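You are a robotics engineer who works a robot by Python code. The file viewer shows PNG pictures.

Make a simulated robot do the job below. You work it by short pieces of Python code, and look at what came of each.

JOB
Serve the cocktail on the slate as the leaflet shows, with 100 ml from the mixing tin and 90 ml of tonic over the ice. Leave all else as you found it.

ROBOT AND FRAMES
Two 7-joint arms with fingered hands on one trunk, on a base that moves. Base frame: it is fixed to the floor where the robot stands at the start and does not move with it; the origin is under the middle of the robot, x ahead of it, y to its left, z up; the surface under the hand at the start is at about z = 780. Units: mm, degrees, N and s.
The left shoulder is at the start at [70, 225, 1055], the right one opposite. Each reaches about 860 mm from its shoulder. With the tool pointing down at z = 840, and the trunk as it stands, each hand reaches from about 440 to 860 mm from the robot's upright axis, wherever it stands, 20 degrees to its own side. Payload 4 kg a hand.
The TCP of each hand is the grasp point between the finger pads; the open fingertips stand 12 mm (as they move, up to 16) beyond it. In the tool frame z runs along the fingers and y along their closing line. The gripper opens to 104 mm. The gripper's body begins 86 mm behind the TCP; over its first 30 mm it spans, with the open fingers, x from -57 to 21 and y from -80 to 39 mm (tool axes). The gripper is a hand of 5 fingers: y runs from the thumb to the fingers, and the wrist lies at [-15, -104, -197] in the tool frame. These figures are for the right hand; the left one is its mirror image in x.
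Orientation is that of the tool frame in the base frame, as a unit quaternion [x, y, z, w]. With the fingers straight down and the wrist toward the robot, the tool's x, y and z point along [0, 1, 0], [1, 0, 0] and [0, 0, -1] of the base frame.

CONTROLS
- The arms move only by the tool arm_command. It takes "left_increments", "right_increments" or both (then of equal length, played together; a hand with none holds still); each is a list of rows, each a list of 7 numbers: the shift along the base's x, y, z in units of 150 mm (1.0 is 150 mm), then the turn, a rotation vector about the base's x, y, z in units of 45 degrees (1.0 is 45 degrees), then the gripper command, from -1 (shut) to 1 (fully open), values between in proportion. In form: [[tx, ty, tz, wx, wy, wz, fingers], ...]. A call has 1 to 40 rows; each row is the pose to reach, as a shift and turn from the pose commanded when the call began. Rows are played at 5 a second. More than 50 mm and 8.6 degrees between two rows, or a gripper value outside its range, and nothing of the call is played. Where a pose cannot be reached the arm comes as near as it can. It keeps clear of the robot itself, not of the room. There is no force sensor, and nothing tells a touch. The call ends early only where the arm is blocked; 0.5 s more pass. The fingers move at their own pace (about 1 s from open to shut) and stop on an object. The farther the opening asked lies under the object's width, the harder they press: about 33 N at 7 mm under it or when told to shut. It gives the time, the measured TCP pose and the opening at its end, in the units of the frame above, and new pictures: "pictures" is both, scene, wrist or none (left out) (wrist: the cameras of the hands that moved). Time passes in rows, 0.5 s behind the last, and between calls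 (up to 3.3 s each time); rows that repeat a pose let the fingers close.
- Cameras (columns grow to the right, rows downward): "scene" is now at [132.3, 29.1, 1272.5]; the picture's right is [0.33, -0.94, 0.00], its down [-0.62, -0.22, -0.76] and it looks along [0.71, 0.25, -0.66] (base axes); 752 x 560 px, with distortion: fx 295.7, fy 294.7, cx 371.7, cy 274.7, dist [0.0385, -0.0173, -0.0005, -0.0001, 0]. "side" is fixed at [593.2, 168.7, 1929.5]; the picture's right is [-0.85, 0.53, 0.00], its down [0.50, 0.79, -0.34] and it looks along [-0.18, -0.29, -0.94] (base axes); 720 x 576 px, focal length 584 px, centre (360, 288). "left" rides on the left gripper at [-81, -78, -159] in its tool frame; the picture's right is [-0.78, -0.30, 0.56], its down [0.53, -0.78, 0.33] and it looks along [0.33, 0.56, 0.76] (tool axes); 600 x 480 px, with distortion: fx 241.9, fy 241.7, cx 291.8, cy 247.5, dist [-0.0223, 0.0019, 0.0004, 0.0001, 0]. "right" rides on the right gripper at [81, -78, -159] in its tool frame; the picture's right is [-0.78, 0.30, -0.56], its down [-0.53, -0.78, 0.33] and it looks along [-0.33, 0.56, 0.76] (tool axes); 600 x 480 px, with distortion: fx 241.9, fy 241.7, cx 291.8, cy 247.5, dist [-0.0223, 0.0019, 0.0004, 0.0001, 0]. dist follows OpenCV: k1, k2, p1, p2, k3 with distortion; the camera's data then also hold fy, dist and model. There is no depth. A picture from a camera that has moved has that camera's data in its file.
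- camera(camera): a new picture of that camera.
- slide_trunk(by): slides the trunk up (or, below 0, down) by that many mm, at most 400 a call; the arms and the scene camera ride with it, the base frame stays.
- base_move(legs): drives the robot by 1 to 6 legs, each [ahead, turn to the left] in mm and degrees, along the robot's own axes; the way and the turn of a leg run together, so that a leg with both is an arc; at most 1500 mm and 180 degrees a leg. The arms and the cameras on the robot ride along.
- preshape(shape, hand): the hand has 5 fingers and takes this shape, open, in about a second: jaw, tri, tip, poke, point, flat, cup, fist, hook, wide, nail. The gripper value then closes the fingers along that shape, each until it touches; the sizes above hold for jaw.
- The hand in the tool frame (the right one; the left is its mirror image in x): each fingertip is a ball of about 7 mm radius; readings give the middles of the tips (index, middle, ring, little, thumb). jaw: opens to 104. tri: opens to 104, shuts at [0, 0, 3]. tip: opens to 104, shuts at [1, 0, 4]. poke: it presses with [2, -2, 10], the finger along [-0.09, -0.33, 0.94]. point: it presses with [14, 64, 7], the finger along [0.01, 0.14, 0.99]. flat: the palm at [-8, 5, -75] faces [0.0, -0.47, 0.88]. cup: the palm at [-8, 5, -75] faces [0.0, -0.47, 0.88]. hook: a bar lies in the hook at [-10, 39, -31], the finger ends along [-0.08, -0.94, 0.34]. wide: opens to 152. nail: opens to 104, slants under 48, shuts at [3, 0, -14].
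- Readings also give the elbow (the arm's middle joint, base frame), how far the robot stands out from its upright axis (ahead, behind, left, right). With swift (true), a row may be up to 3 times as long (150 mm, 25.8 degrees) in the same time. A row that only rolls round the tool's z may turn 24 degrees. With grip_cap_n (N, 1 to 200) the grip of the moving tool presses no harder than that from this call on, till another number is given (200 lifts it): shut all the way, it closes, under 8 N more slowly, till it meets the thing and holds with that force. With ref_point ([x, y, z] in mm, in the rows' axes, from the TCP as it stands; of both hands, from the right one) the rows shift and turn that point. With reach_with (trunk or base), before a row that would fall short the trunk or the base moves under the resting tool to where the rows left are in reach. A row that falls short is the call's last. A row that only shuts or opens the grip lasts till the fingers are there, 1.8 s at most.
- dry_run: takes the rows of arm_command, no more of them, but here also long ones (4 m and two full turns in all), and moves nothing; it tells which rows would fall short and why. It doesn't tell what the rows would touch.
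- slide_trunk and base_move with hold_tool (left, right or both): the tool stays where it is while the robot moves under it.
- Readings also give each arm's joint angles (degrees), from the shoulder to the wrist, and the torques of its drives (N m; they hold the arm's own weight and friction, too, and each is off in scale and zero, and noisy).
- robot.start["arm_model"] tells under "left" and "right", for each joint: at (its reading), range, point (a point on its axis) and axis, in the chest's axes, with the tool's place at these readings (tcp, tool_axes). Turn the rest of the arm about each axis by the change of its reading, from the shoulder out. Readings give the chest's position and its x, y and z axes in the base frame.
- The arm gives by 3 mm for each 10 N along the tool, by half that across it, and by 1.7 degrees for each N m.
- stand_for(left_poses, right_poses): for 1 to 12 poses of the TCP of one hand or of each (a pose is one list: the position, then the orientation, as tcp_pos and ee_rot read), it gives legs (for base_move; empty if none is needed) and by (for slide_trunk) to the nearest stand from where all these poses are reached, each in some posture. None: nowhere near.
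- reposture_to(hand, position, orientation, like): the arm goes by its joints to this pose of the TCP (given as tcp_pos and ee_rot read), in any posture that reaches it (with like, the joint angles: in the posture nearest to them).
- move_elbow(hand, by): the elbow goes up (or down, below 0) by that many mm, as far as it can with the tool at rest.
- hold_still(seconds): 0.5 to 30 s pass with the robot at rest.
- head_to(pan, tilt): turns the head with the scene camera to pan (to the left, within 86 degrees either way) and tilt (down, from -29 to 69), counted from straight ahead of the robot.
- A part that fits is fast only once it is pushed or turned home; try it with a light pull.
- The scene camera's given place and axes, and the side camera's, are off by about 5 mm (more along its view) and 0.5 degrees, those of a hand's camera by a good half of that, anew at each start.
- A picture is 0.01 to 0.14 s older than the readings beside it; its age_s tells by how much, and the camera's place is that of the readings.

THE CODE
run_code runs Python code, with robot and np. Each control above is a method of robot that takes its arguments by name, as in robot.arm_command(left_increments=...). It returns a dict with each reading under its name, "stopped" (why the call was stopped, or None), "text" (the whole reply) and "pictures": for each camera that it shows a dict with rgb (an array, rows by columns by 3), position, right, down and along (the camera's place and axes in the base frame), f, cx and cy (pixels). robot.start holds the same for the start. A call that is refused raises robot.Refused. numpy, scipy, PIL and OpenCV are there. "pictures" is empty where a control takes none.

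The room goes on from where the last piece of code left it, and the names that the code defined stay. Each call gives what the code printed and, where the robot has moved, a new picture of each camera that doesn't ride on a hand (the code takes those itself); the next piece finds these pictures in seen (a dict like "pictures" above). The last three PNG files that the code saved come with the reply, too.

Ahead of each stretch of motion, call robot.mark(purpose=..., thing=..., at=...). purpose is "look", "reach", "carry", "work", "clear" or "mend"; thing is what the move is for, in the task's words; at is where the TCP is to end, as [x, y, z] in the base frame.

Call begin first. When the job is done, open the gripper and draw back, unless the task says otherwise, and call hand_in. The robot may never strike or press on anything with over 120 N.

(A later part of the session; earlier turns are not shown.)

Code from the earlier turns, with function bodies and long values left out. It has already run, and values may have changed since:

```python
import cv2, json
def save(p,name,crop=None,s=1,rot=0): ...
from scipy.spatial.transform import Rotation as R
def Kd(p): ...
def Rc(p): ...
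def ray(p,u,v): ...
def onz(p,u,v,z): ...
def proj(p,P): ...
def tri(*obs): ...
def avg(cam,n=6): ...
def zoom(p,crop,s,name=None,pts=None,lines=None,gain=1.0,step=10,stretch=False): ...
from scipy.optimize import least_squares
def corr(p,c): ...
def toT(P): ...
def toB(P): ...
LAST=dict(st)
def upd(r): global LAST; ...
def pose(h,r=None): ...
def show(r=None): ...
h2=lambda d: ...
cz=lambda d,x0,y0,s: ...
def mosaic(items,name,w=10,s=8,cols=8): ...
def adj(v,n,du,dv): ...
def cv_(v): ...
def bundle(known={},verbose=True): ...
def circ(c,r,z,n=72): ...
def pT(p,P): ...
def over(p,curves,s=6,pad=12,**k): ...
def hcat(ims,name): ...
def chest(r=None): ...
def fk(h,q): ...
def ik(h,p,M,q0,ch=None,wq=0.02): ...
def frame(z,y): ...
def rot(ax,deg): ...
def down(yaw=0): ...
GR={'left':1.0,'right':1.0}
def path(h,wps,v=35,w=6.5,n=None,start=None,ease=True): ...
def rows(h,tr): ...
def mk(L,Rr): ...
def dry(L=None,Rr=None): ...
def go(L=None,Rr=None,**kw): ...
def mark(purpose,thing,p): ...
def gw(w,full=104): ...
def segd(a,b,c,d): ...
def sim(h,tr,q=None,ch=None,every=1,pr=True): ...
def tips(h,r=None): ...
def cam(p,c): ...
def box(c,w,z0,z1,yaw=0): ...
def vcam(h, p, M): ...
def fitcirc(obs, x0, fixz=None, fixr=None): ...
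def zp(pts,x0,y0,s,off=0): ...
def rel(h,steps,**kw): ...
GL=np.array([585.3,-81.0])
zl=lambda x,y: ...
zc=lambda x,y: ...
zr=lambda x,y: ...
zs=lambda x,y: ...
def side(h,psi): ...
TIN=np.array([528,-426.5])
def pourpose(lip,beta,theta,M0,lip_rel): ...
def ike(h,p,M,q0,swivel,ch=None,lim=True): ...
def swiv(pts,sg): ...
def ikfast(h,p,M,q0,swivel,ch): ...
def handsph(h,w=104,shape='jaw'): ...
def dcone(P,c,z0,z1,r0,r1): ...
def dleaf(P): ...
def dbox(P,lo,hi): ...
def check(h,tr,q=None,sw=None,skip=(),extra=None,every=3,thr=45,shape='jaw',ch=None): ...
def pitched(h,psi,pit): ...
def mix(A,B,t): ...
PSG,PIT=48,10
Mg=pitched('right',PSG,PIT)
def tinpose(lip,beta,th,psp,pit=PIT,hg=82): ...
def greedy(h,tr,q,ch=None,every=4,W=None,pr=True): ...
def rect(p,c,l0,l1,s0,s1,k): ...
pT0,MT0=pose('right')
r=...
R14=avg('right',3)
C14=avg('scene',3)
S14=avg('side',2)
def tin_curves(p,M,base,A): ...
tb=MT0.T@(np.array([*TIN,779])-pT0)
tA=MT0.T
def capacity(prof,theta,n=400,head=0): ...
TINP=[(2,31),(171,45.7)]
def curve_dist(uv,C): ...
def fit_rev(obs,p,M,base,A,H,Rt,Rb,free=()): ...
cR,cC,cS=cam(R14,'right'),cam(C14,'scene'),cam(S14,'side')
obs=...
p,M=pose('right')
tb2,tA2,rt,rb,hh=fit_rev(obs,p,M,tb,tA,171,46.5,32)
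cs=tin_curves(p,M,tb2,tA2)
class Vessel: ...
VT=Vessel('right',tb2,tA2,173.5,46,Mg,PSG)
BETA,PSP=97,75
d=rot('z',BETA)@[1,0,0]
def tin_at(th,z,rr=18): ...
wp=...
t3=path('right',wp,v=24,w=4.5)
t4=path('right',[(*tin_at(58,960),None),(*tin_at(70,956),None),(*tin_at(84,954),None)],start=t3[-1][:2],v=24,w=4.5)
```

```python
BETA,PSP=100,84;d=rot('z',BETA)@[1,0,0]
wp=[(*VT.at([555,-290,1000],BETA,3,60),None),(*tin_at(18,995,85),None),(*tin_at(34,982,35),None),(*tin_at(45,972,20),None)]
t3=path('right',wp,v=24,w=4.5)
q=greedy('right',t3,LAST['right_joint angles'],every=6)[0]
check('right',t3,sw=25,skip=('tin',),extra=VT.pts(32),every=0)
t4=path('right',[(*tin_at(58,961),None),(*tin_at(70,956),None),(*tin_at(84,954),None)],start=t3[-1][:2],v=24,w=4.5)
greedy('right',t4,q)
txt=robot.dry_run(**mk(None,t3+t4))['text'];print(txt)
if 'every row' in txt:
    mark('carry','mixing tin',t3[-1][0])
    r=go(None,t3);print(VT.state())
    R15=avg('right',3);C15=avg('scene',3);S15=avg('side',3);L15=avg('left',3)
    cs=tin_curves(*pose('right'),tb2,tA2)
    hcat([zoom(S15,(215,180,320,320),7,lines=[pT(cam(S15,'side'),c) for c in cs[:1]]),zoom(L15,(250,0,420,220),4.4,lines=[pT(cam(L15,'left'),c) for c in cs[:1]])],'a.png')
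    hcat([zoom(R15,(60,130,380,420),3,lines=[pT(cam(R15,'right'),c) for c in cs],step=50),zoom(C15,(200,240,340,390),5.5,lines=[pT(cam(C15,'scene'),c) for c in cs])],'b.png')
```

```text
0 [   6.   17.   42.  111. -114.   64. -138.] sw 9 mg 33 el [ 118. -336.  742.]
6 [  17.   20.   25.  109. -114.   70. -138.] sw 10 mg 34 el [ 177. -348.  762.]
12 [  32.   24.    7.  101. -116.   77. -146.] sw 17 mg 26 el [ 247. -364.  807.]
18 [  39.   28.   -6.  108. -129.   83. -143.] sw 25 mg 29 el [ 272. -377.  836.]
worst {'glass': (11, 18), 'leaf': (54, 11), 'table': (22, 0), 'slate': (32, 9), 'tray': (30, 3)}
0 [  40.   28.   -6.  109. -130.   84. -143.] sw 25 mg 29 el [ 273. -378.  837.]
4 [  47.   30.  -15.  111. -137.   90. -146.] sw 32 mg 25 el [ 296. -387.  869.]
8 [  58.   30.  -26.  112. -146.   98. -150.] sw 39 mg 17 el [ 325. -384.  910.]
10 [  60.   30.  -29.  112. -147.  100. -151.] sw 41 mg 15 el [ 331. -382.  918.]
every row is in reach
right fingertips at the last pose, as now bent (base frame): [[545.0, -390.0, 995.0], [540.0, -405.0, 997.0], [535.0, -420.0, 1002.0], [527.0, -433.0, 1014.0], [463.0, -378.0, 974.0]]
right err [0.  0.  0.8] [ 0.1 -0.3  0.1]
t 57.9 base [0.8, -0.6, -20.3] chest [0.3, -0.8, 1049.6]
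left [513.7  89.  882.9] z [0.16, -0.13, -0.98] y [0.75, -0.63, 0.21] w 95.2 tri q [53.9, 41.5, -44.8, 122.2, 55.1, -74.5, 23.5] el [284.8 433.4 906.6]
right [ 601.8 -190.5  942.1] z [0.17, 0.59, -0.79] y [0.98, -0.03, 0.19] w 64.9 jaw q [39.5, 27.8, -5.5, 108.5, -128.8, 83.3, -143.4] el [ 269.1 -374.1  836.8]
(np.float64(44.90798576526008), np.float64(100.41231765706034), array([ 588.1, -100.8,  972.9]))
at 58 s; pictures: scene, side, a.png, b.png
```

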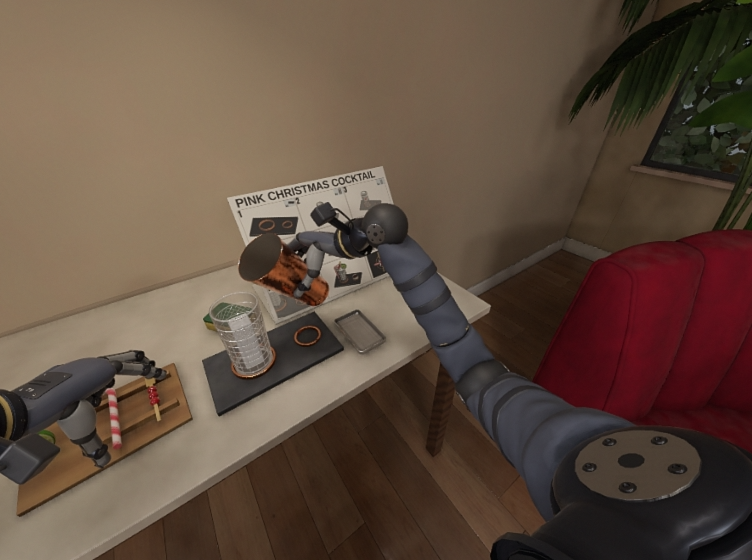

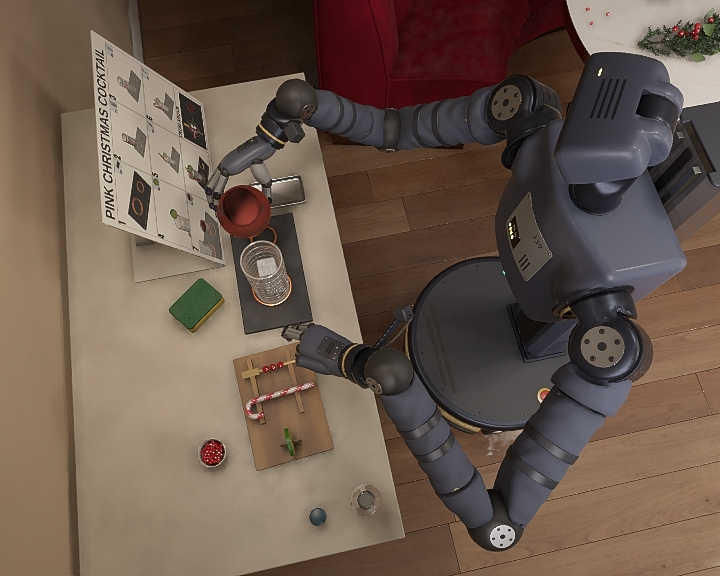

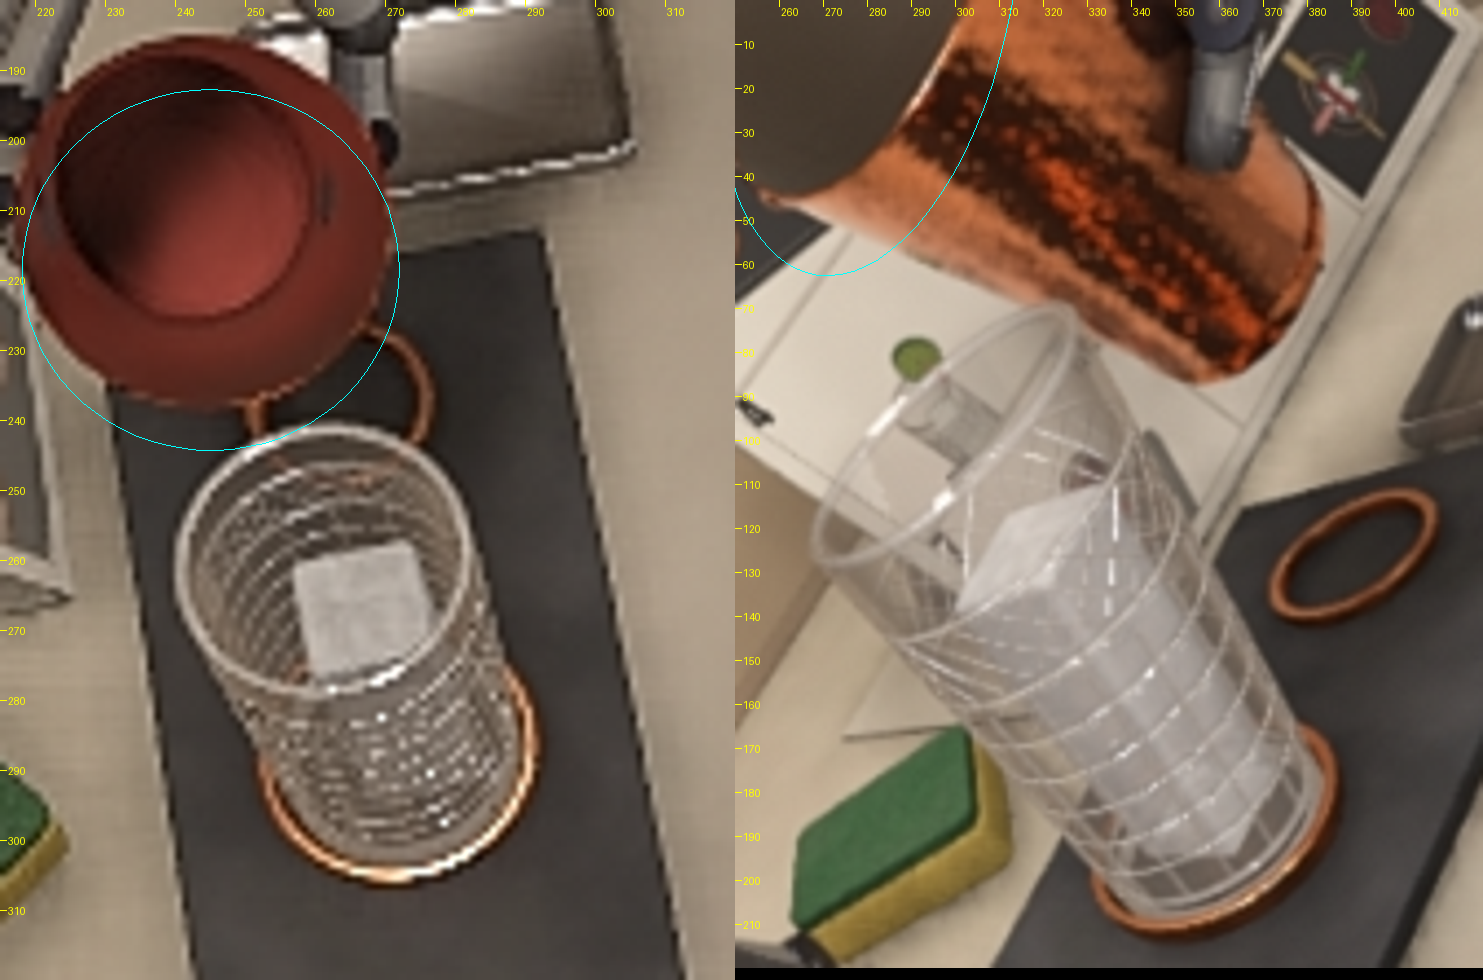

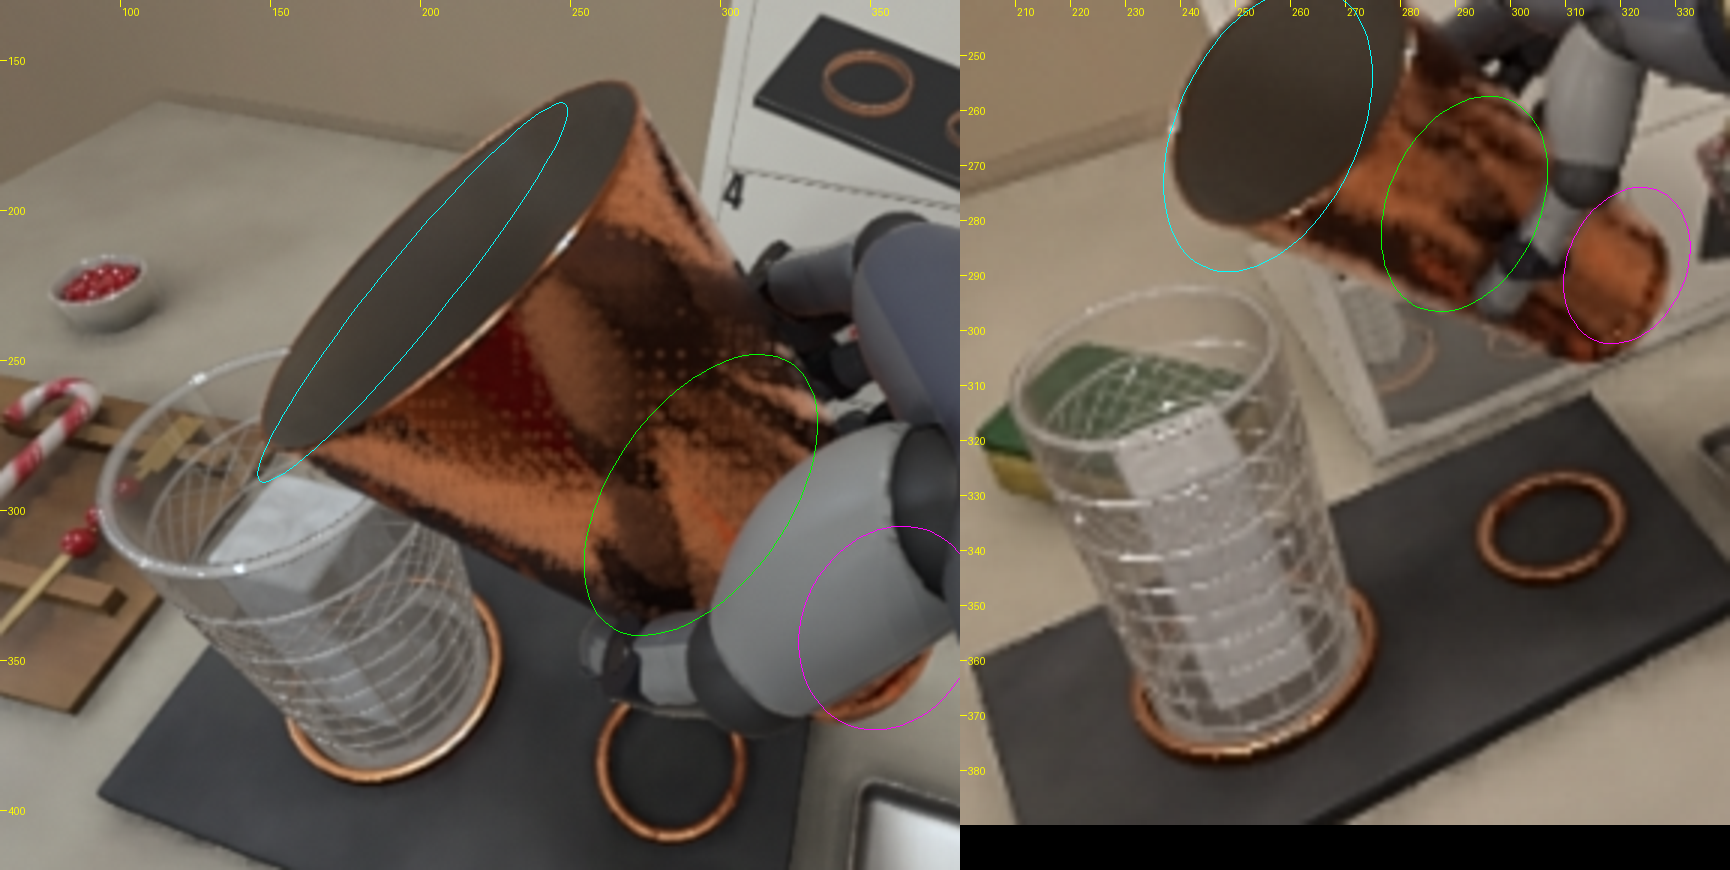

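```python
print(LAST['right_fingertips'],LAST['right_joint torques'])
cR,cC,cS,cL=cam(R15,'right'),cam(C15,'scene'),cam(S15,'side'),cam(L15,'left')
obs=[(cR,'top',zp([(612,80),(640,103),(262,430),(283,452),(488,324),(566,238),(390,405),(400,215),(500,130),(310,310)],60,130,3)),
     (cR,'sil',zp([(700,203),(420,518),(560,595),(930,662),(860,708)],60,130,3)),
     (cC,'top',zp([(1168,140),(1235,226),(1297,212),(1408,40)],200,240,5.5,960)),(cC,'sil',zp([(1400,290),(1550,355),(1668,270),(1620,345)],200,240,5.5,960)),
     (cS,'top',zp([(15,220),(395,220),(200,34),(205,410),(80,80),(335,350)],215,180,7)),
     (cL,'top',zp([(775,202),(850,180),(915,105),(950,40)],250,0,4.4,735)),(cL,'sil',zp([(900,252),(1100,345),(1210,383),(1325,230),(1290,330)],250,0,4.4,735))]
p,M=pose('right')
A0=R.from_rotvec(np.radians([0,-8,0])).as_matrix()@tA2
mid=tb2+tA2@[0,0,87]
for A_ in (R.from_rotvec(np.radians([0,s_,0])).as_matrix()@tA2 for s_ in(-8,8)):
    tb3,tA3,rt,rb,hh=fit_rev(obs,p,M,mid-A_@[0,0,87],A_,173.5,46,32)
    print(tb3,rt,rb,hh,'axis tool',tA3[:,2].round(3)*100,'was',tA2[:,2]*100,'mid',tb3+tA3@[0,0,87],'was',mid)
V2=Vessel('right',tb3,tA3,hh,rt,Mg,PSG);print(V2.state())
cs=tin_curves(p,M,tb3,tA3)
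hcat([over(cR,cs,3),over(cC,cs,5),over(cS,cs,7)],'a.png')
zoom(S15,(210,178,278,245),14,'b.png',stretch=True)
```

```text
[[6.1, 44.6, 4.0], [-11.1, 46.3, 3.8], [-26.6, 45.4, 0.6], [-41.7, 39.5, -12.1], [-0.7, -39.3, 2.3]] [17.1, 3.95, 4.25, 5.7, 0.36, -1.65, -0.15]
rms 0.76 [ -0.5   1.6   0.7  12.8 -10.8   0.5  -1.2   0.1]
[-84.    5.4  26. ] 46.527535047996984 30.75509653563615 173.58793610544942 axis tool [ 94.7  -0.2 -32.1] was [ 98.5  -1.3 -17.3] mid [-1.6  5.3 -1.9] was [-1.1  3.6 -2.5]
rms 0.76 [-0.5  1.6  0.6  1.  -0.   0.5 -1.2  0.1]
[-84.    5.4  26. ] 46.5275254971095 30.748757051312047 173.60335449010654 axis tool [ 94.7  -0.2 -32.1] was [ 98.5  -1.3 -17.3] mid [-1.6  5.3 -1.9] was [-1.1  3.6 -2.5]
(np.float64(36.37061771182018), np.float64(103.55352178881049), array([ 586. , -106.7,  985.8]))
at 58 s; pictures: a.png, b.png
```

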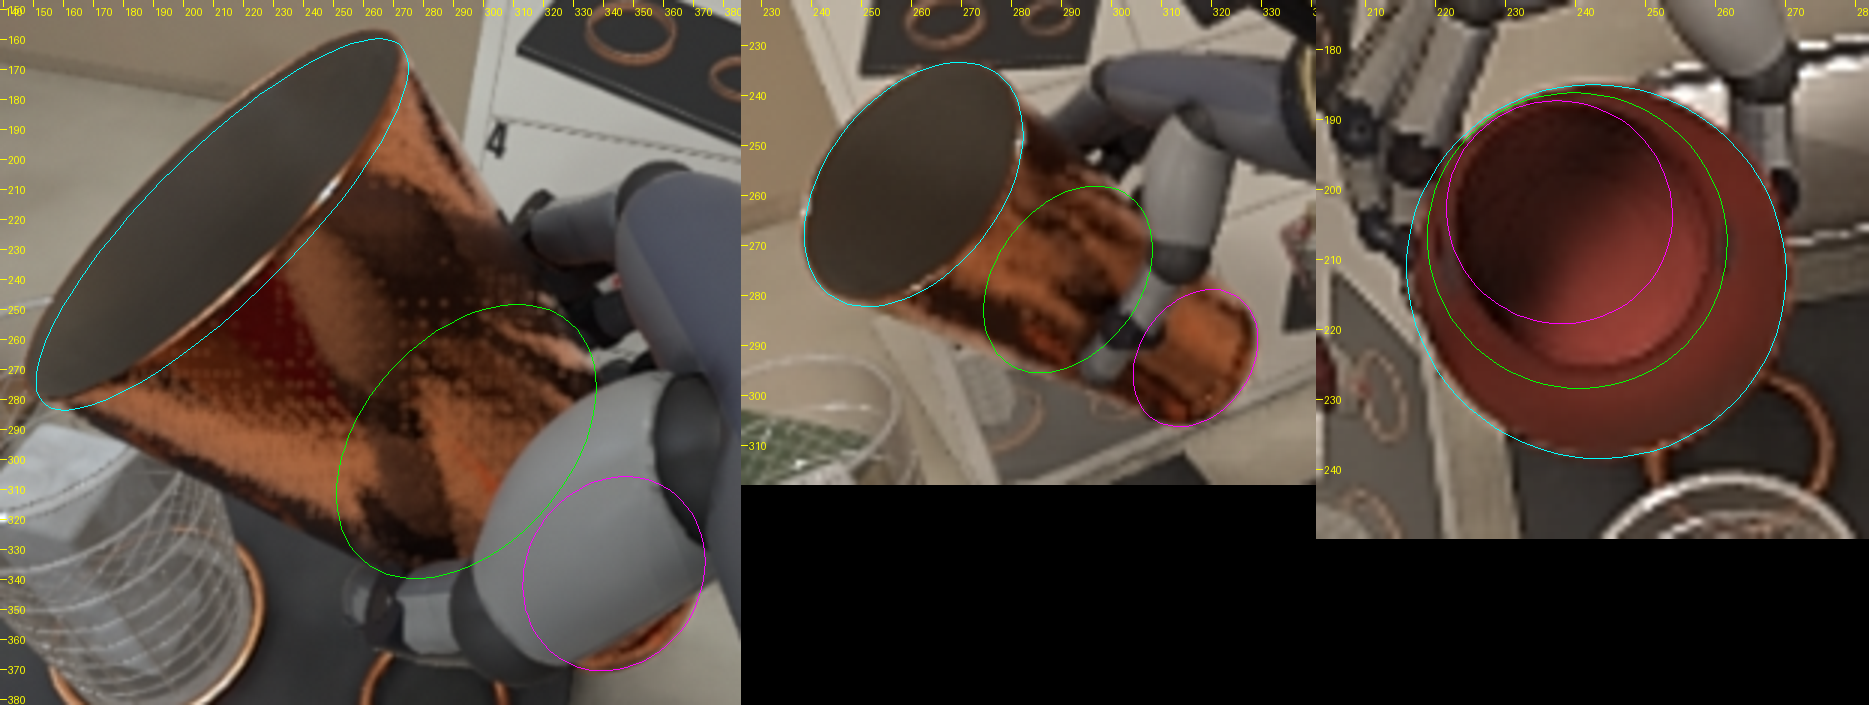

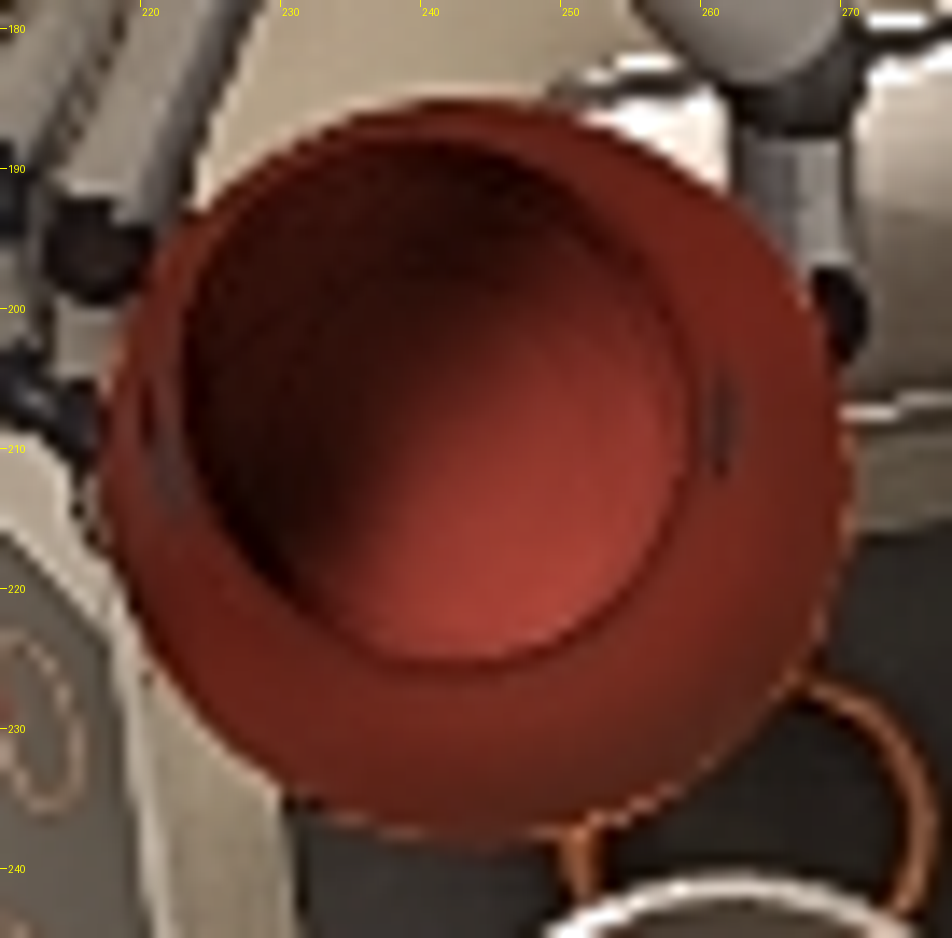

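```python
def level_curve(V,prof,zl,pm=None,n=120):
    p,M=pm or pose(V.h);W=M@V.A;b=p+M@V.base;out=[]
    zz=np.linspace(prof[0][0],prof[-1][0],300);rr=np.interp(zz,*zip(*prof))
    for t in np.linspace(0,2*np.pi,n+1):
        P=np.c_[rr*np.cos(t),rr*np.sin(t),zz];P=np.vstack([np.c_[np.linspace(0,rr[0],40)*np.cos(t),np.linspace(0,rr[0],40)*np.sin(t),np.full(40,zz[0])],P])@W.T+b
        f=P[:,2]-zl;i=np.where(f[:-1]*f[1:]<0)[0]
        if len(i): i=i[-1];out.append(P[i]+(P[i+1]-P[i])*f[i]/(f[i]-f[i+1]))
    return np.array(out)
def vol_below(V,prof,zl,pm=None):
    th,be,lip=V.state(pm);return capacity(prof,th,head=lip[2]-zl)
TINP=[(2,30.5),(173.5,45.5)]
pts=np.array(zp([(445,668),(700,420),(182,370),(410,140),(620,600),(260,570),(600,230),(250,210)],210,178,14))
for zl in range(885,935,5):
    C=pT(cS,level_curve(V2,TINP,zl));print(zl,round(vol_below(V2,TINP,zl)),curve_dist(pts,C).round(1))
print([(t,round(capacity(TINP,t))) for t in range(64,86,1)])
```

```text
885 788 [3.6 4.8 0.6 5.5 4.6 0.9 1.9 5.2]
890 788 [2.9 4.3 0.8 1.2 3.9 0.4 1.5 0.9]
895 788 [2.2 3.7 1.  0.2 3.1 0.1 1.2 1.1]
900 788 [1.4 3.1 1.2 0.1 2.4 0.6 0.9 1.1]
905 788 [0.7 2.5 1.4 0.1 1.6 1.  0.6 1.2]
910 788 [0.  2.  1.6 0.  0.8 1.5 0.3 1.2]
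915 788 [0.7 1.4 1.7 0.1 0.1 1.9 0.  1.2]
920 788 [1.5 0.8 1.9 0.2 0.7 2.4 0.3 1.3]
925 788 [2.2 0.3 2.1 0.3 1.5 2.9 0.6 1.3]
930 788 [3.  0.3 2.2 0.4 2.3 3.3 0.9 1.3]
[(64, 315), (65, 298), (66, 281), (67, 263), (68, 244), (69, 226), (70, 207), (71, 188), (72, 170), (73, 152), (74, 135), (75, 118), (76, 101), (77, 85), (78, 70), (79, 56), (80, 43), (81, 31), (82, 20), (83, 11), (84, 4), (85, 0)]
at 58 s; pictures: none, as the robot has not moved
```

```python
def vol_below(V,prof,zl,pm=None):
    th,be,lip=V.state(pm);return capacity(prof,th,head=zl-lip[2])
for zl in range(900,930,3):
    C=pT(cS,level_curve(V2,TINP,zl));s=least_squares(lambda x:curve_dist(pts,C+x),[1.5,0.1]);print(zl,round(vol_below(V2,TINP,zl)),s.x,np.sqrt(np.mean(s.fun**2)).round(2))
```

```text
900 103 [1.9 0.7] 0.71
903 116 [1.8 0.5] 0.52
906 130 [1.7 0.3] 0.37
909 143 [1.6 0.1] 0.34
912 157 [ 1.5 -0.1] 0.45
915 172 [ 1.4 -0.2] 0.63
918 186 [ 1.3 -0.4] 0.85
921 201 [ 1.2 -0.6] 1.07
924 216 [ 1.  -0.8] 1.3
927 231 [ 0.9 -1. ] 1.54
at 58 s; pictures: none, as the robot has not moved
```

```python
VT=V2;BETA,PSP=101,84;d=rot('z',BETA)@[1,0,0]
GR['right']=-1.0
t4=path('right',[(*tin_at(48,970,20),None),(*tin_at(58,962),None),(*tin_at(66,958),None)],v=20,w=4)
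t5=path('right',[(*tin_at(76,955),None),(*tin_at(88,954),None)],start=t4[-1][:2],v=20,w=4)
greedy('right',t4+t5,LAST['right_joint angles'])
check('right',t4+t5,sw=42,skip=('tin',),extra=VT.pts(31),every=0)
txt=robot.dry_run(**mk(None,t4+t5))['text'];print(txt)
mark('work','mixing tin',t4[-1][0])
r=go(None,t4,grip_cap_n=200);print(VT.state(),r['right_fingertips'])
R16=avg('right',3);C16=avg('scene',3);S16=avg('side',3);L16=avg('left',3)
def tin_curves(p,M,base,A): return [(circ([0,0],rr,z)@A.T+base)@M.T+p for z,rr in((173.5,46.3),(0,31))]
cs=tin_curves(*pose('right'),VT.base,VT.A)
hcat([zoom(S16,(215,180,320,320),7,lines=[pT(cam(S16,'side'),c) for c in cs[:1]]),zoom(L16,(250,0,420,220),4.4,lines=[pT(cam(L16,'left'),c) for c in cs])],'a.png')
hcat([zoom(R16,(100,130,420,420),3,lines=[pT(cam(R16,'right'),c) for c in cs],step=50),zoom(C16,(200,230,340,390),5.5,lines=[pT(cam(C16,'scene'),c) for c in cs])],'b.png')
```

```text
0 [  40.   28.   -6.  109. -129.   83. -143.] sw 25 mg 29 el [ 272. -378.  837.]
4 [  45.   30.  -14.  111. -137.   89. -144.] sw 31 mg 26 el [ 289. -386.  860.]
8 [  52.   31.  -22.  112. -144.   94. -147.] sw 37 mg 20 el [ 309. -388.  887.]
12 [  56.   31.  -27.  113. -148.   97. -149.] sw 40 mg 16 el [ 320. -386.  903.]
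16 [  64.   29.  -36.  113. -155.  103. -153.] sw 47 mg 9 el [ 341. -376.  933.]
17 [  64.   29.  -37.  113. -155.  103. -154.] sw 47 mg 9 el [ 342. -375.  934.]
worst {'glass': (9, 5), 'slate': (55, 0)}
every row is in reach
right fingertips at the last pose, as now bent (base frame): [[544.0, -385.0, 1001.0], [541.0, -401.0, 1006.0], [535.0, -415.0, 1014.0], [524.0, -424.0, 1027.0], [463.0, -376.0, 979.0]]
right err [ 0.8  1.6 -1.7] [-0.4  0.1  0.3]
t 60.4 base [0.8, -0.6, -20.3] chest [0.4, -0.7, 1050.4]
left [513.7  89.  882.9] z [0.16, -0.13, -0.98] y [0.75, -0.63, 0.21] w 95.2 tri q [53.7, 41.5, -44.8, 122.2, 55.0, -74.4, 23.4] el [284.3 431.  910.8]
right [ 603.5 -191.8  960.5] z [0.26, 0.12, -0.96] y [0.96, 0.07, 0.26] w 59.9 jaw q [55.3, 35.5, -28.1, 112.3, -140.8, 91.0, -143.3] el [ 303.2 -406.3  908.4]
(np.float64(66.33182571868342), np.float64(101.27309433014449), array([589.1, -97.1, 955.7])) [[4.3, 44.6, 4.1], [-11.4, 45.5, 3.2], [-26.6, 45.4, 0.6], [-41.9, 38.5, -11.8], [0.7, -38.4, 3.7]]
at 61 s; pictures: scene, side, a.png, b.png
```

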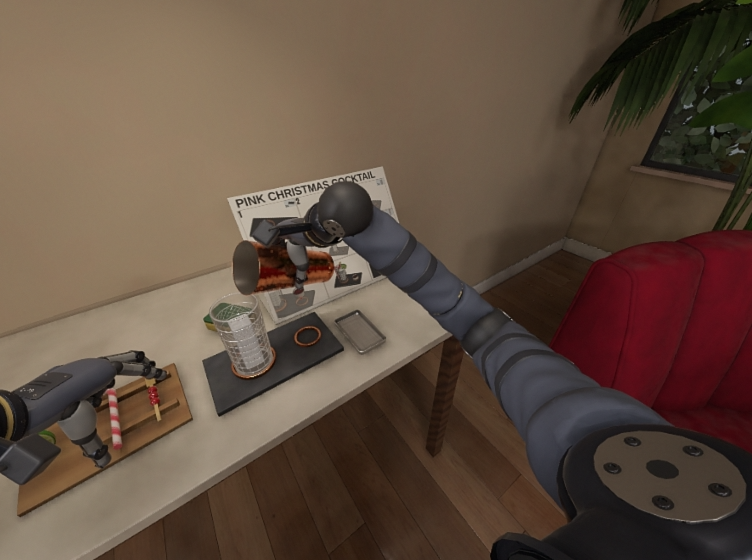

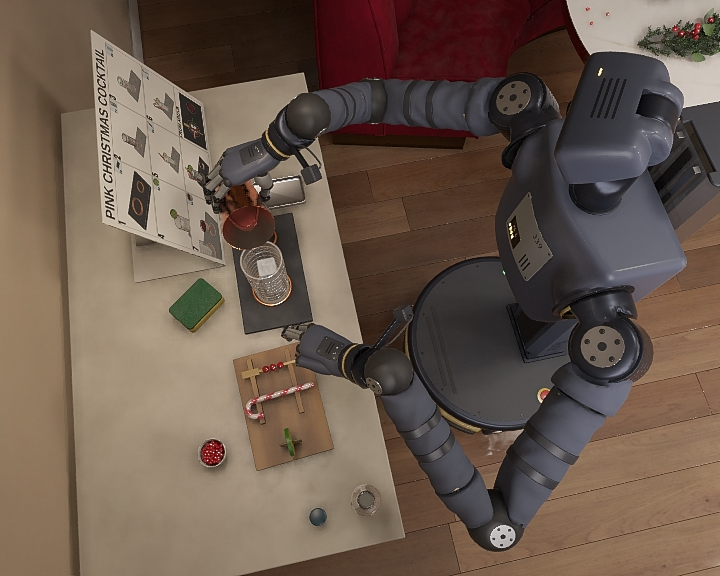

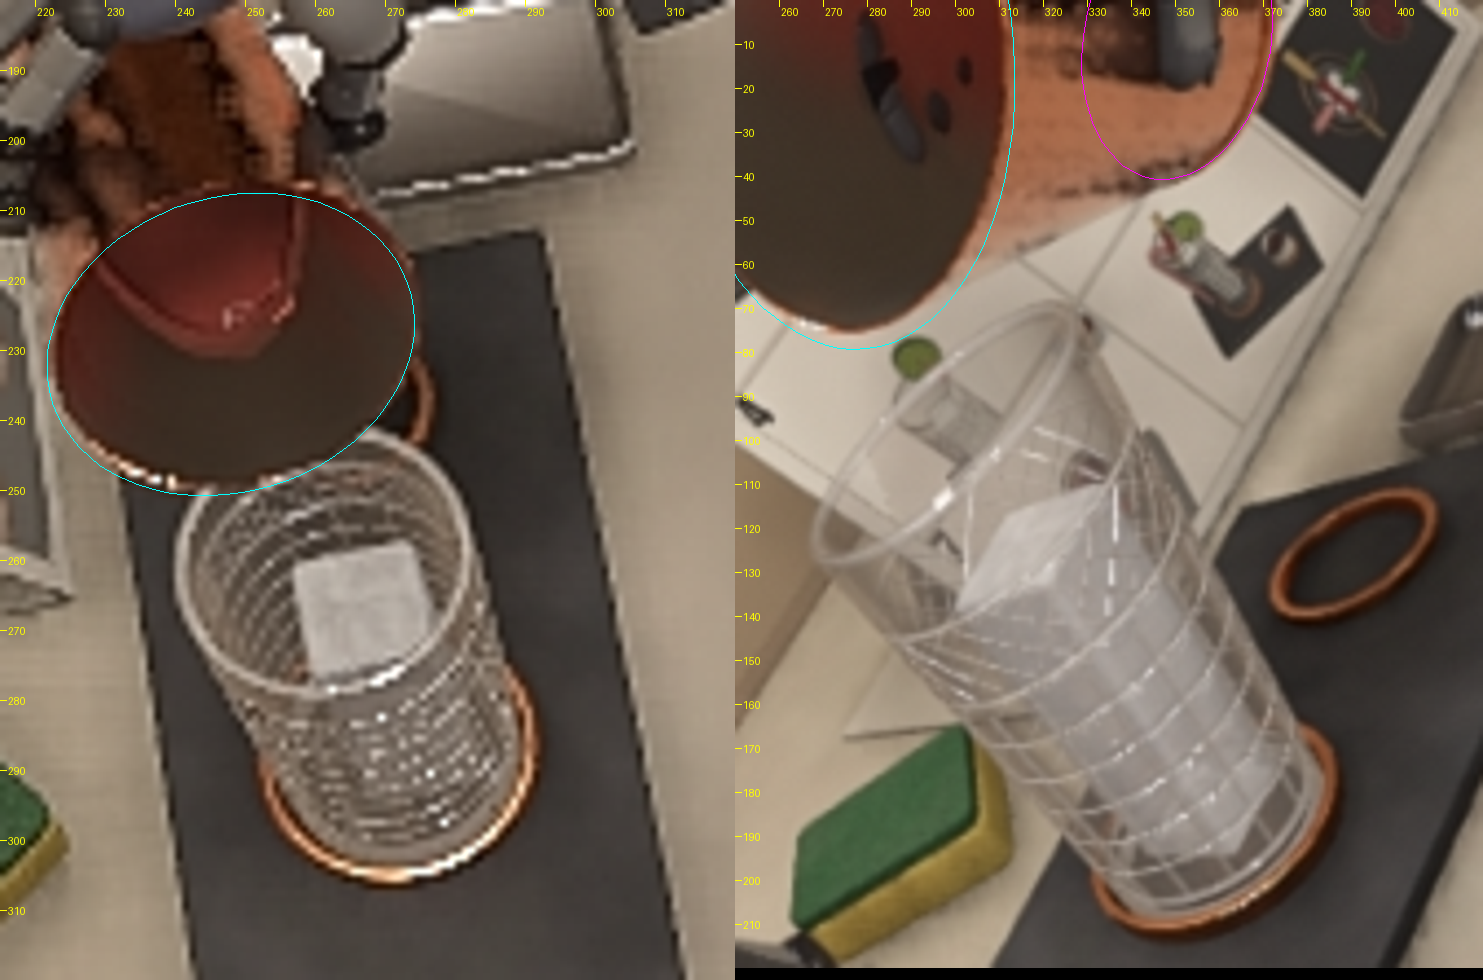

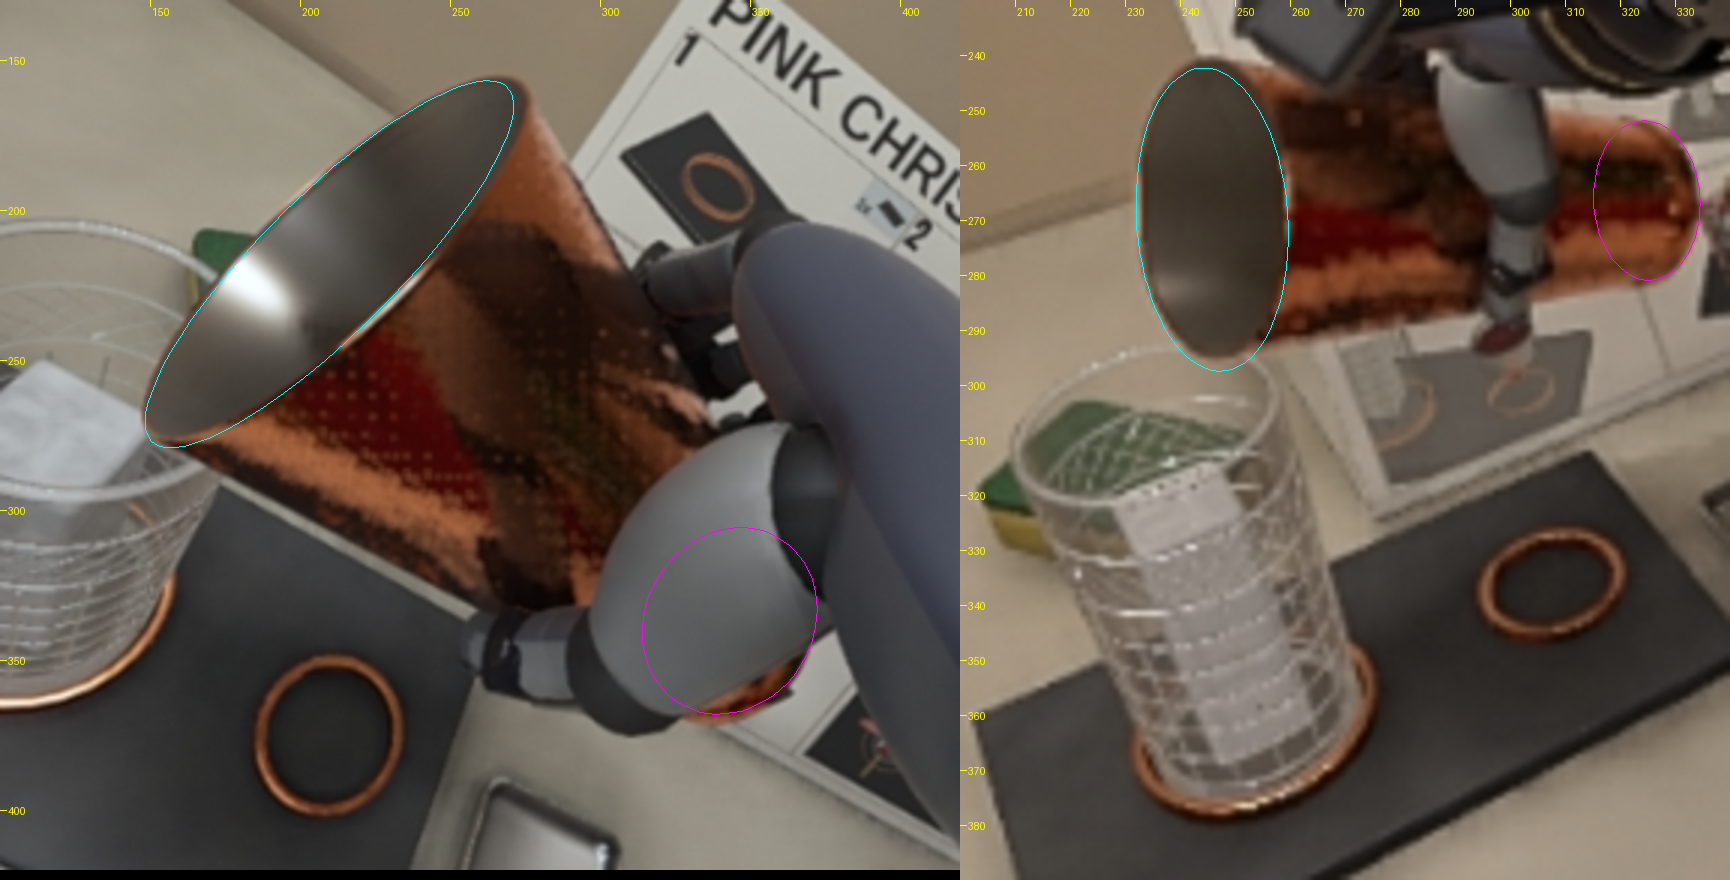

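```python
cR,cC,cS,cL=cam(R16,'right'),cam(C16,'scene'),cam(S16,'side'),cam(L16,'left')
obs=[(cR,'top',zp([(503,76),(530,100),(143,425),(165,446),(375,322),(415,275),(260,405),(300,195),(400,122),(195,305),(480,195)],100,130,3)),
     (cR,'sil',zp([(590,200),(300,520),(440,590),(715,721),(785,685)],100,130,3)),
     (cC,'top',zp([(1137,200),(1215,358),(1292,200),(1205,58)],200,230,5.5,960)),(cC,'sil',zp([(1400,326),(1600,292),(1698,200),(1600,115)],200,230,5.5,960)),
     (cS,'top',zp([(55,360),(415,300),(260,181),(205,488),(135,470),(370,420)],215,180,7)),
     (cL,'top',zp([(850,331),(810,325),(950,262),(1008,100),(992,180),(760,293)],250,0,4.4,735)),(cL,'sil',zp([(1000,267),(1100,218),(1200,170),(1270,20),(1250,105)],250,0,4.4,735))]
p,M=pose('right')
tb4,tA4,rt,rb,hh=fit_rev(obs,p,M,VT.base,VT.A,173.5,46.3,31)
print(tb4,rt,rb,hh,tA4[:,2]*100)
V3=Vessel('right',tb4,tA4,hh,rt,Mg,PSG);print(V3.state())
pts=np.array(zp([(232,357),(160,330),(105,272),(290,312),(303,220)],215,180,7))
lipz=V3.state()[2][2]
for dz in range(-22,-6,2):
    zl=lipz+dz;C=pT(cS,level_curve(V3,TINP,zl));s=least_squares(lambda x:curve_dist(pts,C+[x[0],0]),[0.5]);print(dz,round(vol_below(V3,TINP,zl)),s.x,np.sqrt(np.mean(s.fun**2)).round(2))
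cs=tin_curves(p,M,tb4,tA4)
hcat([over(cR,cs,3),over(cC,cs,5),over(cL,cs,4)],'a.png')
```

```text
rms 0.65 [ 2.2 -2.  -3.5  1.2  0.  -0.1  0.1 -4.2]
[-79.4   2.2  23.2] 46.210975640089956 31.057935767332317 169.30664089103726 [ 94.2   1.3 -33.6]
(np.float64(65.21959582255371), np.float64(100.68994647352862), array([587.4, -97.3, 960. ]))
-22 100 [2.2] 5.0
-20 114 [1.6] 3.52
-18 128 [1.1] 2.07
-16 143 [0.7] 0.68
-14 159 [0.3] 0.76
-12 176 [0.1] 2.07
-10 194 [0.1] 3.34
-8 213 [0.2] 4.54
at 61 s; pictures: none, as the robot has not moved
```

```python
VT=V3;TINP=[(2,30.5),(171,45.5)]
t5=[(*tin_at(th,z,17),-1) for th,z in((67,959),(69.5,957.5),(71.5,956.5),(73,956),(74,955.5),(75,955),(75.8,955),(76.5,955),(76.5,955),(76.5,955))]
mark('work','mixing tin',t5[-1][0])
r=go(None,t5,pictures='both');print(VT.state())
Pa=r['pictures']
R17=avg('right',2);C17=avg('scene',3);S17=avg('side',2);L17=avg('left',3)
cs=tin_curves(*pose('right'),VT.base,VT.A)
hcat([zoom(Pa['scene'],(200,230,300,390),5.5),zoom(C17,(200,230,300,390),5.5),zoom(S17,(215,200,305,320),7)],'b.png')
hcat([zoom(L17,(250,20,400,220),5,lines=[pT(cam(L17,'left'),c) for c in cs]),zoom(R17,(20,130,320,420),3,lines=[pT(cam(R17,'right'),c) for c in cs],step=50)],'a.png')
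```

```text
right err [-0.3 -0.7  1.8] [ 0.4 -0.1 -0.3]
t 63.1 base [0.8, -0.6, -20.3] chest [0.5, 0.4, 1047.7]
left [513.8  89.1 882.9] z [0.16, -0.13, -0.98] y [0.75, -0.63, 0.21] w 95.2 tri q [54.0, 41.5, -44.8, 122.2, 55.2, -74.6, 23.5] el [284.  433.3 908.9]
right [ 604.5 -190.8  976. ] z [0.3, -0.06, -0.95] y [0.95, 0.12, 0.29] w 59.9 jaw q [64.8, 38.4, -40.3, 112.9, -142.9, 92.7, -142.1] el [ 317.2 -421.6  950.3]
(np.float64(76.08757867332318), np.float64(100.80238189464984), array([588.6, -98.2, 957.4]))
at 64 s; pictures: scene, side, b.png, a.png
```

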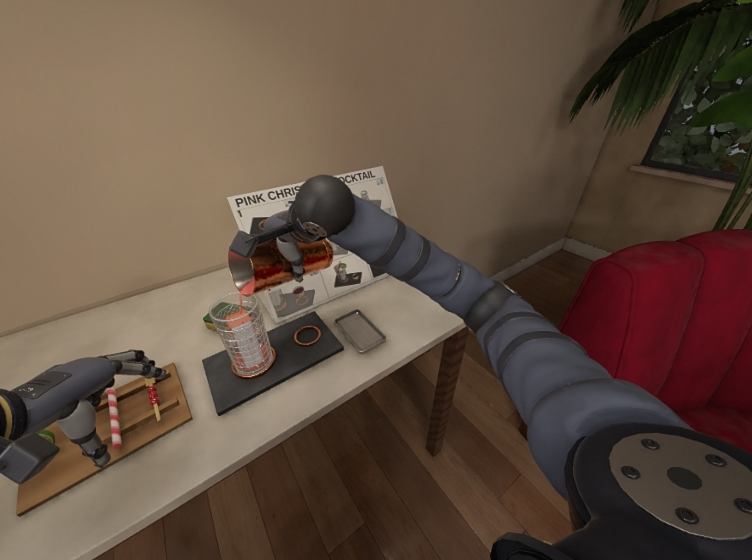

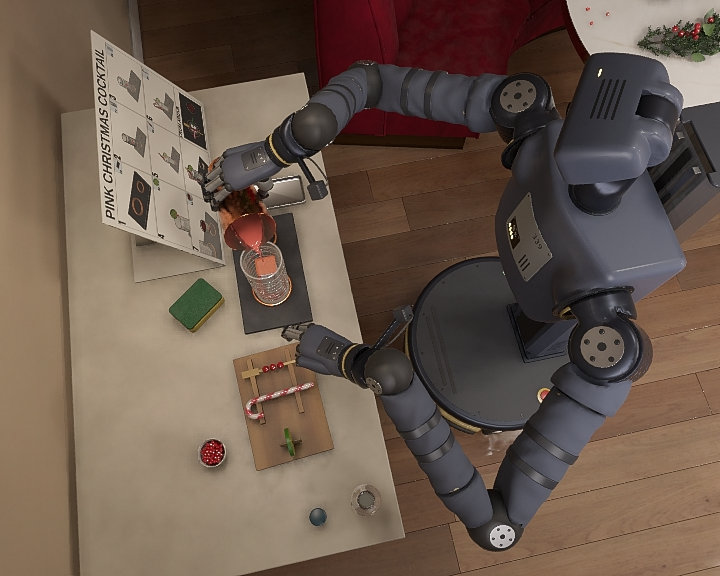

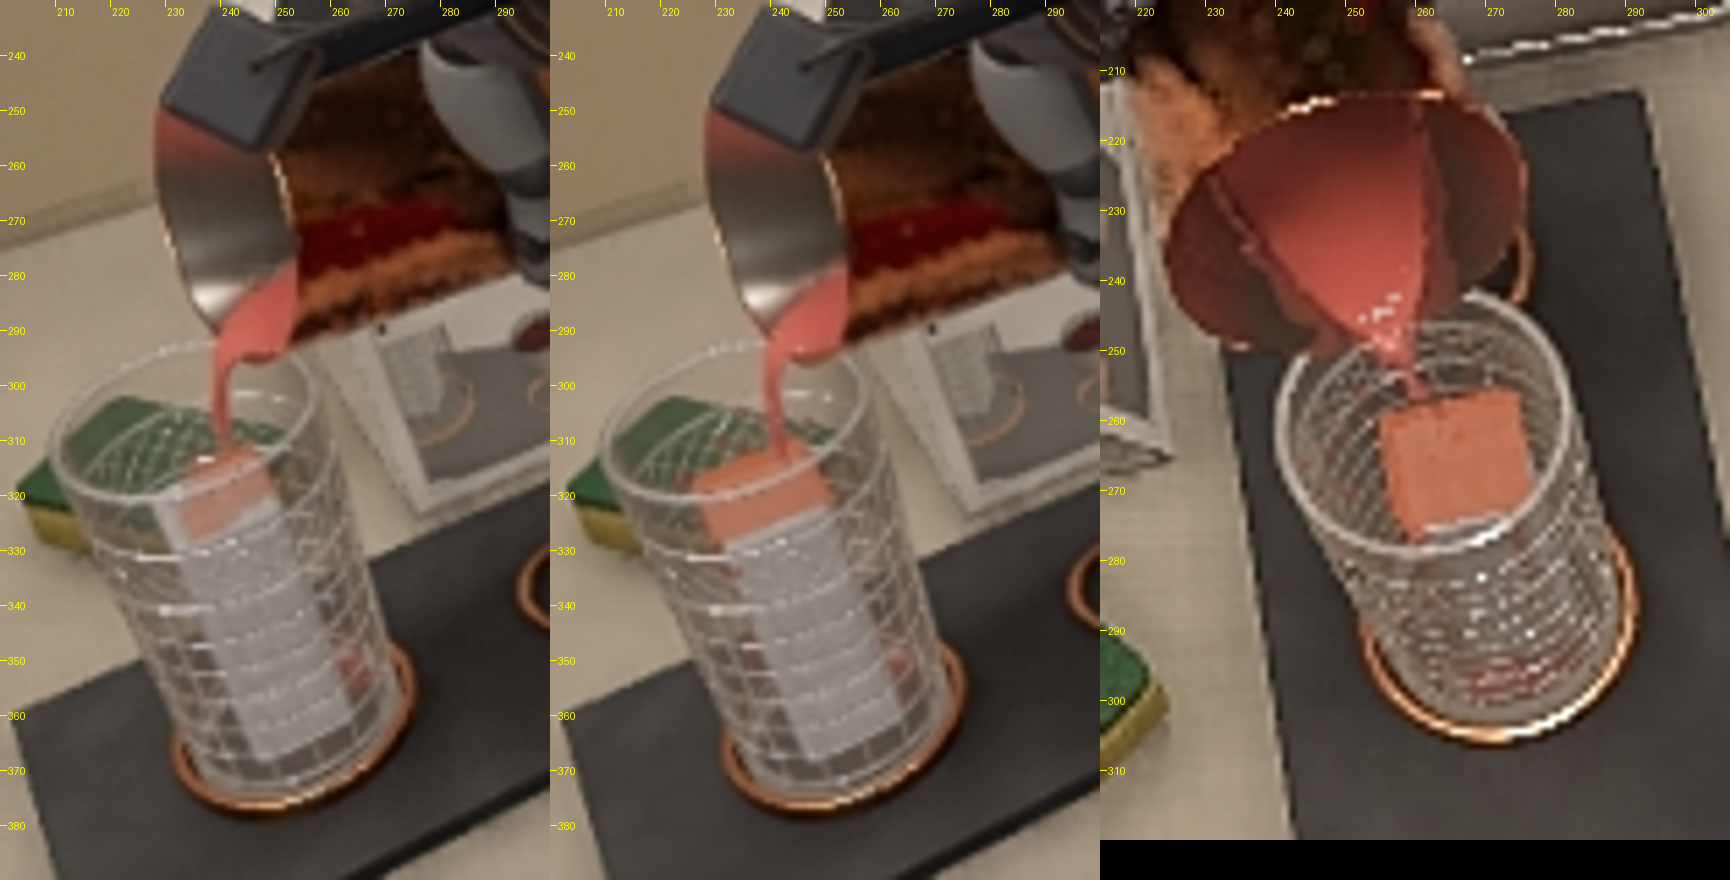

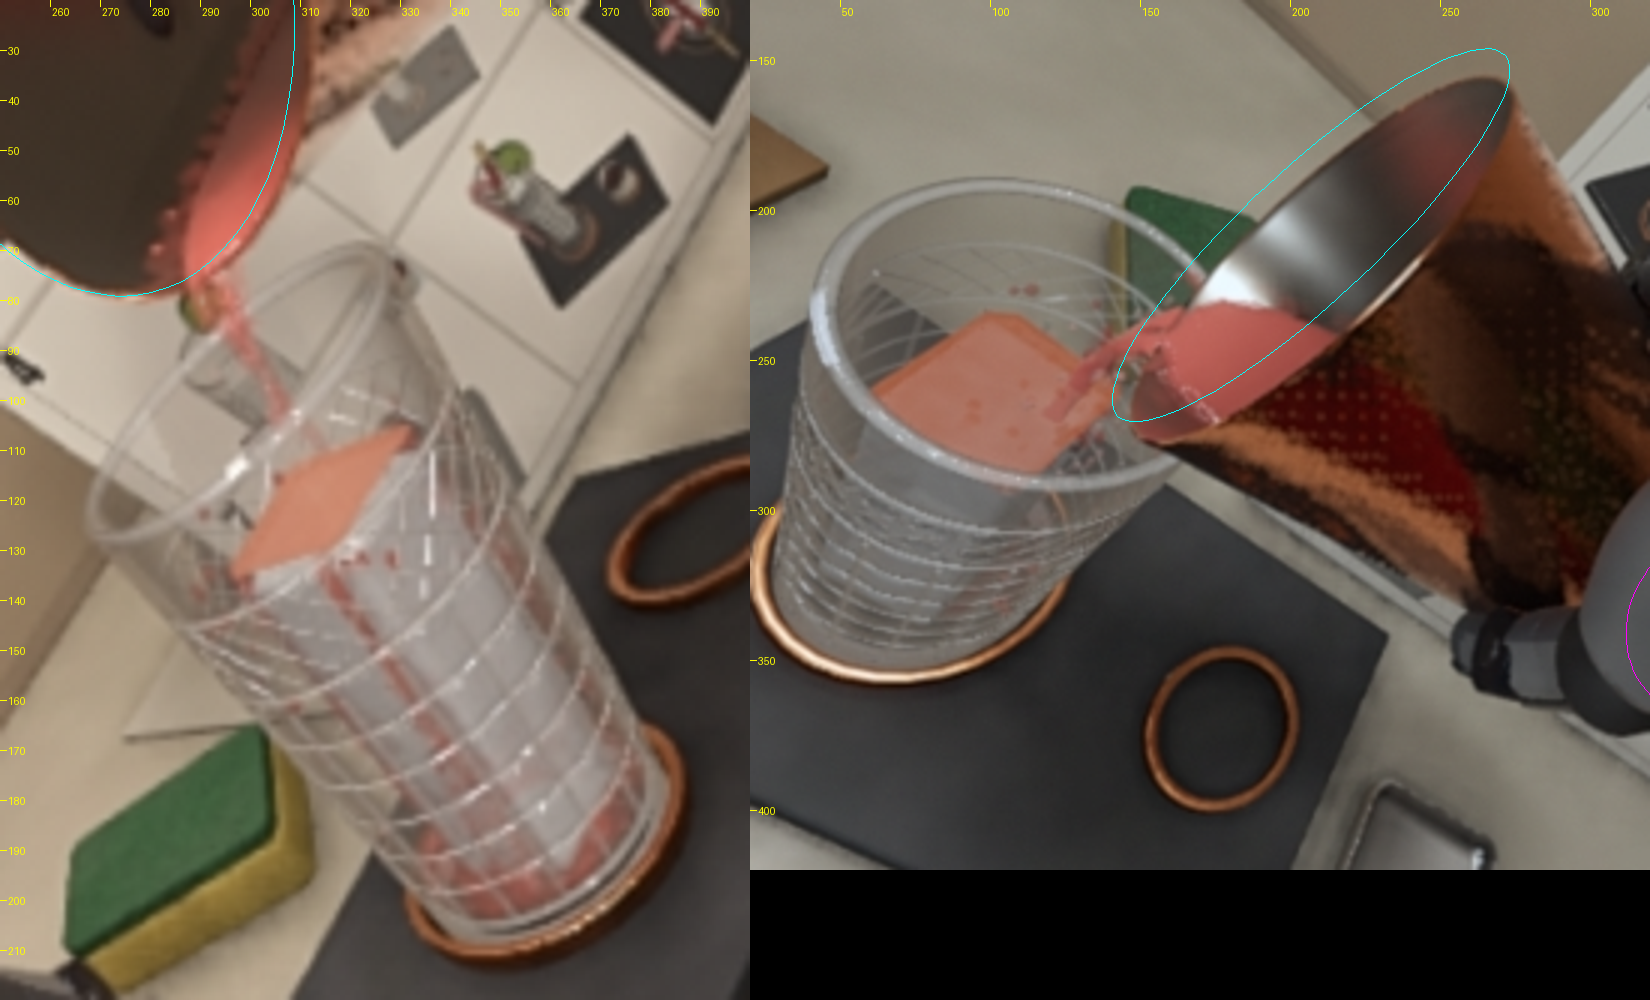

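```python
L18=robot.camera(camera='left')['pictures']['left'];C18=robot.camera(camera='scene')['pictures']['scene']
GP=[(805,32.3),(941,36.3)]
def gr(z): return np.interp(z,*zip(*GP))
def gvol(z):
    zz=np.linspace(805,z,100);return np.trapezoid(np.pi*gr(zz)**2-np.where(zz<908,32*32,0),zz)/1000
print([(z,round(gvol(z))) for z in range(810,900,5)])
cs=[circ(GL,gr(z),z) for z in(815,825,835)]
hcat([zoom(L18,(270,60,400,220),6),zoom(L18,(270,60,400,220),6,lines=[pT(cam(L18,'left'),c) for c in cs])],'a.png')
zoom(C18,(200,280,300,390),8,'b.png')
```

```text
[(810, 11), (815, 23), (820, 34), (825, 46), (830, 58), (835, 70), (840, 83), (845, 95), (850, 108), (855, 120), (860, 133), (865, 146), (870, 159), (875, 173), (880, 186), (885, 200), (890, 214), (895, 228)]
at 68 s; pictures: a.png, b.png
```

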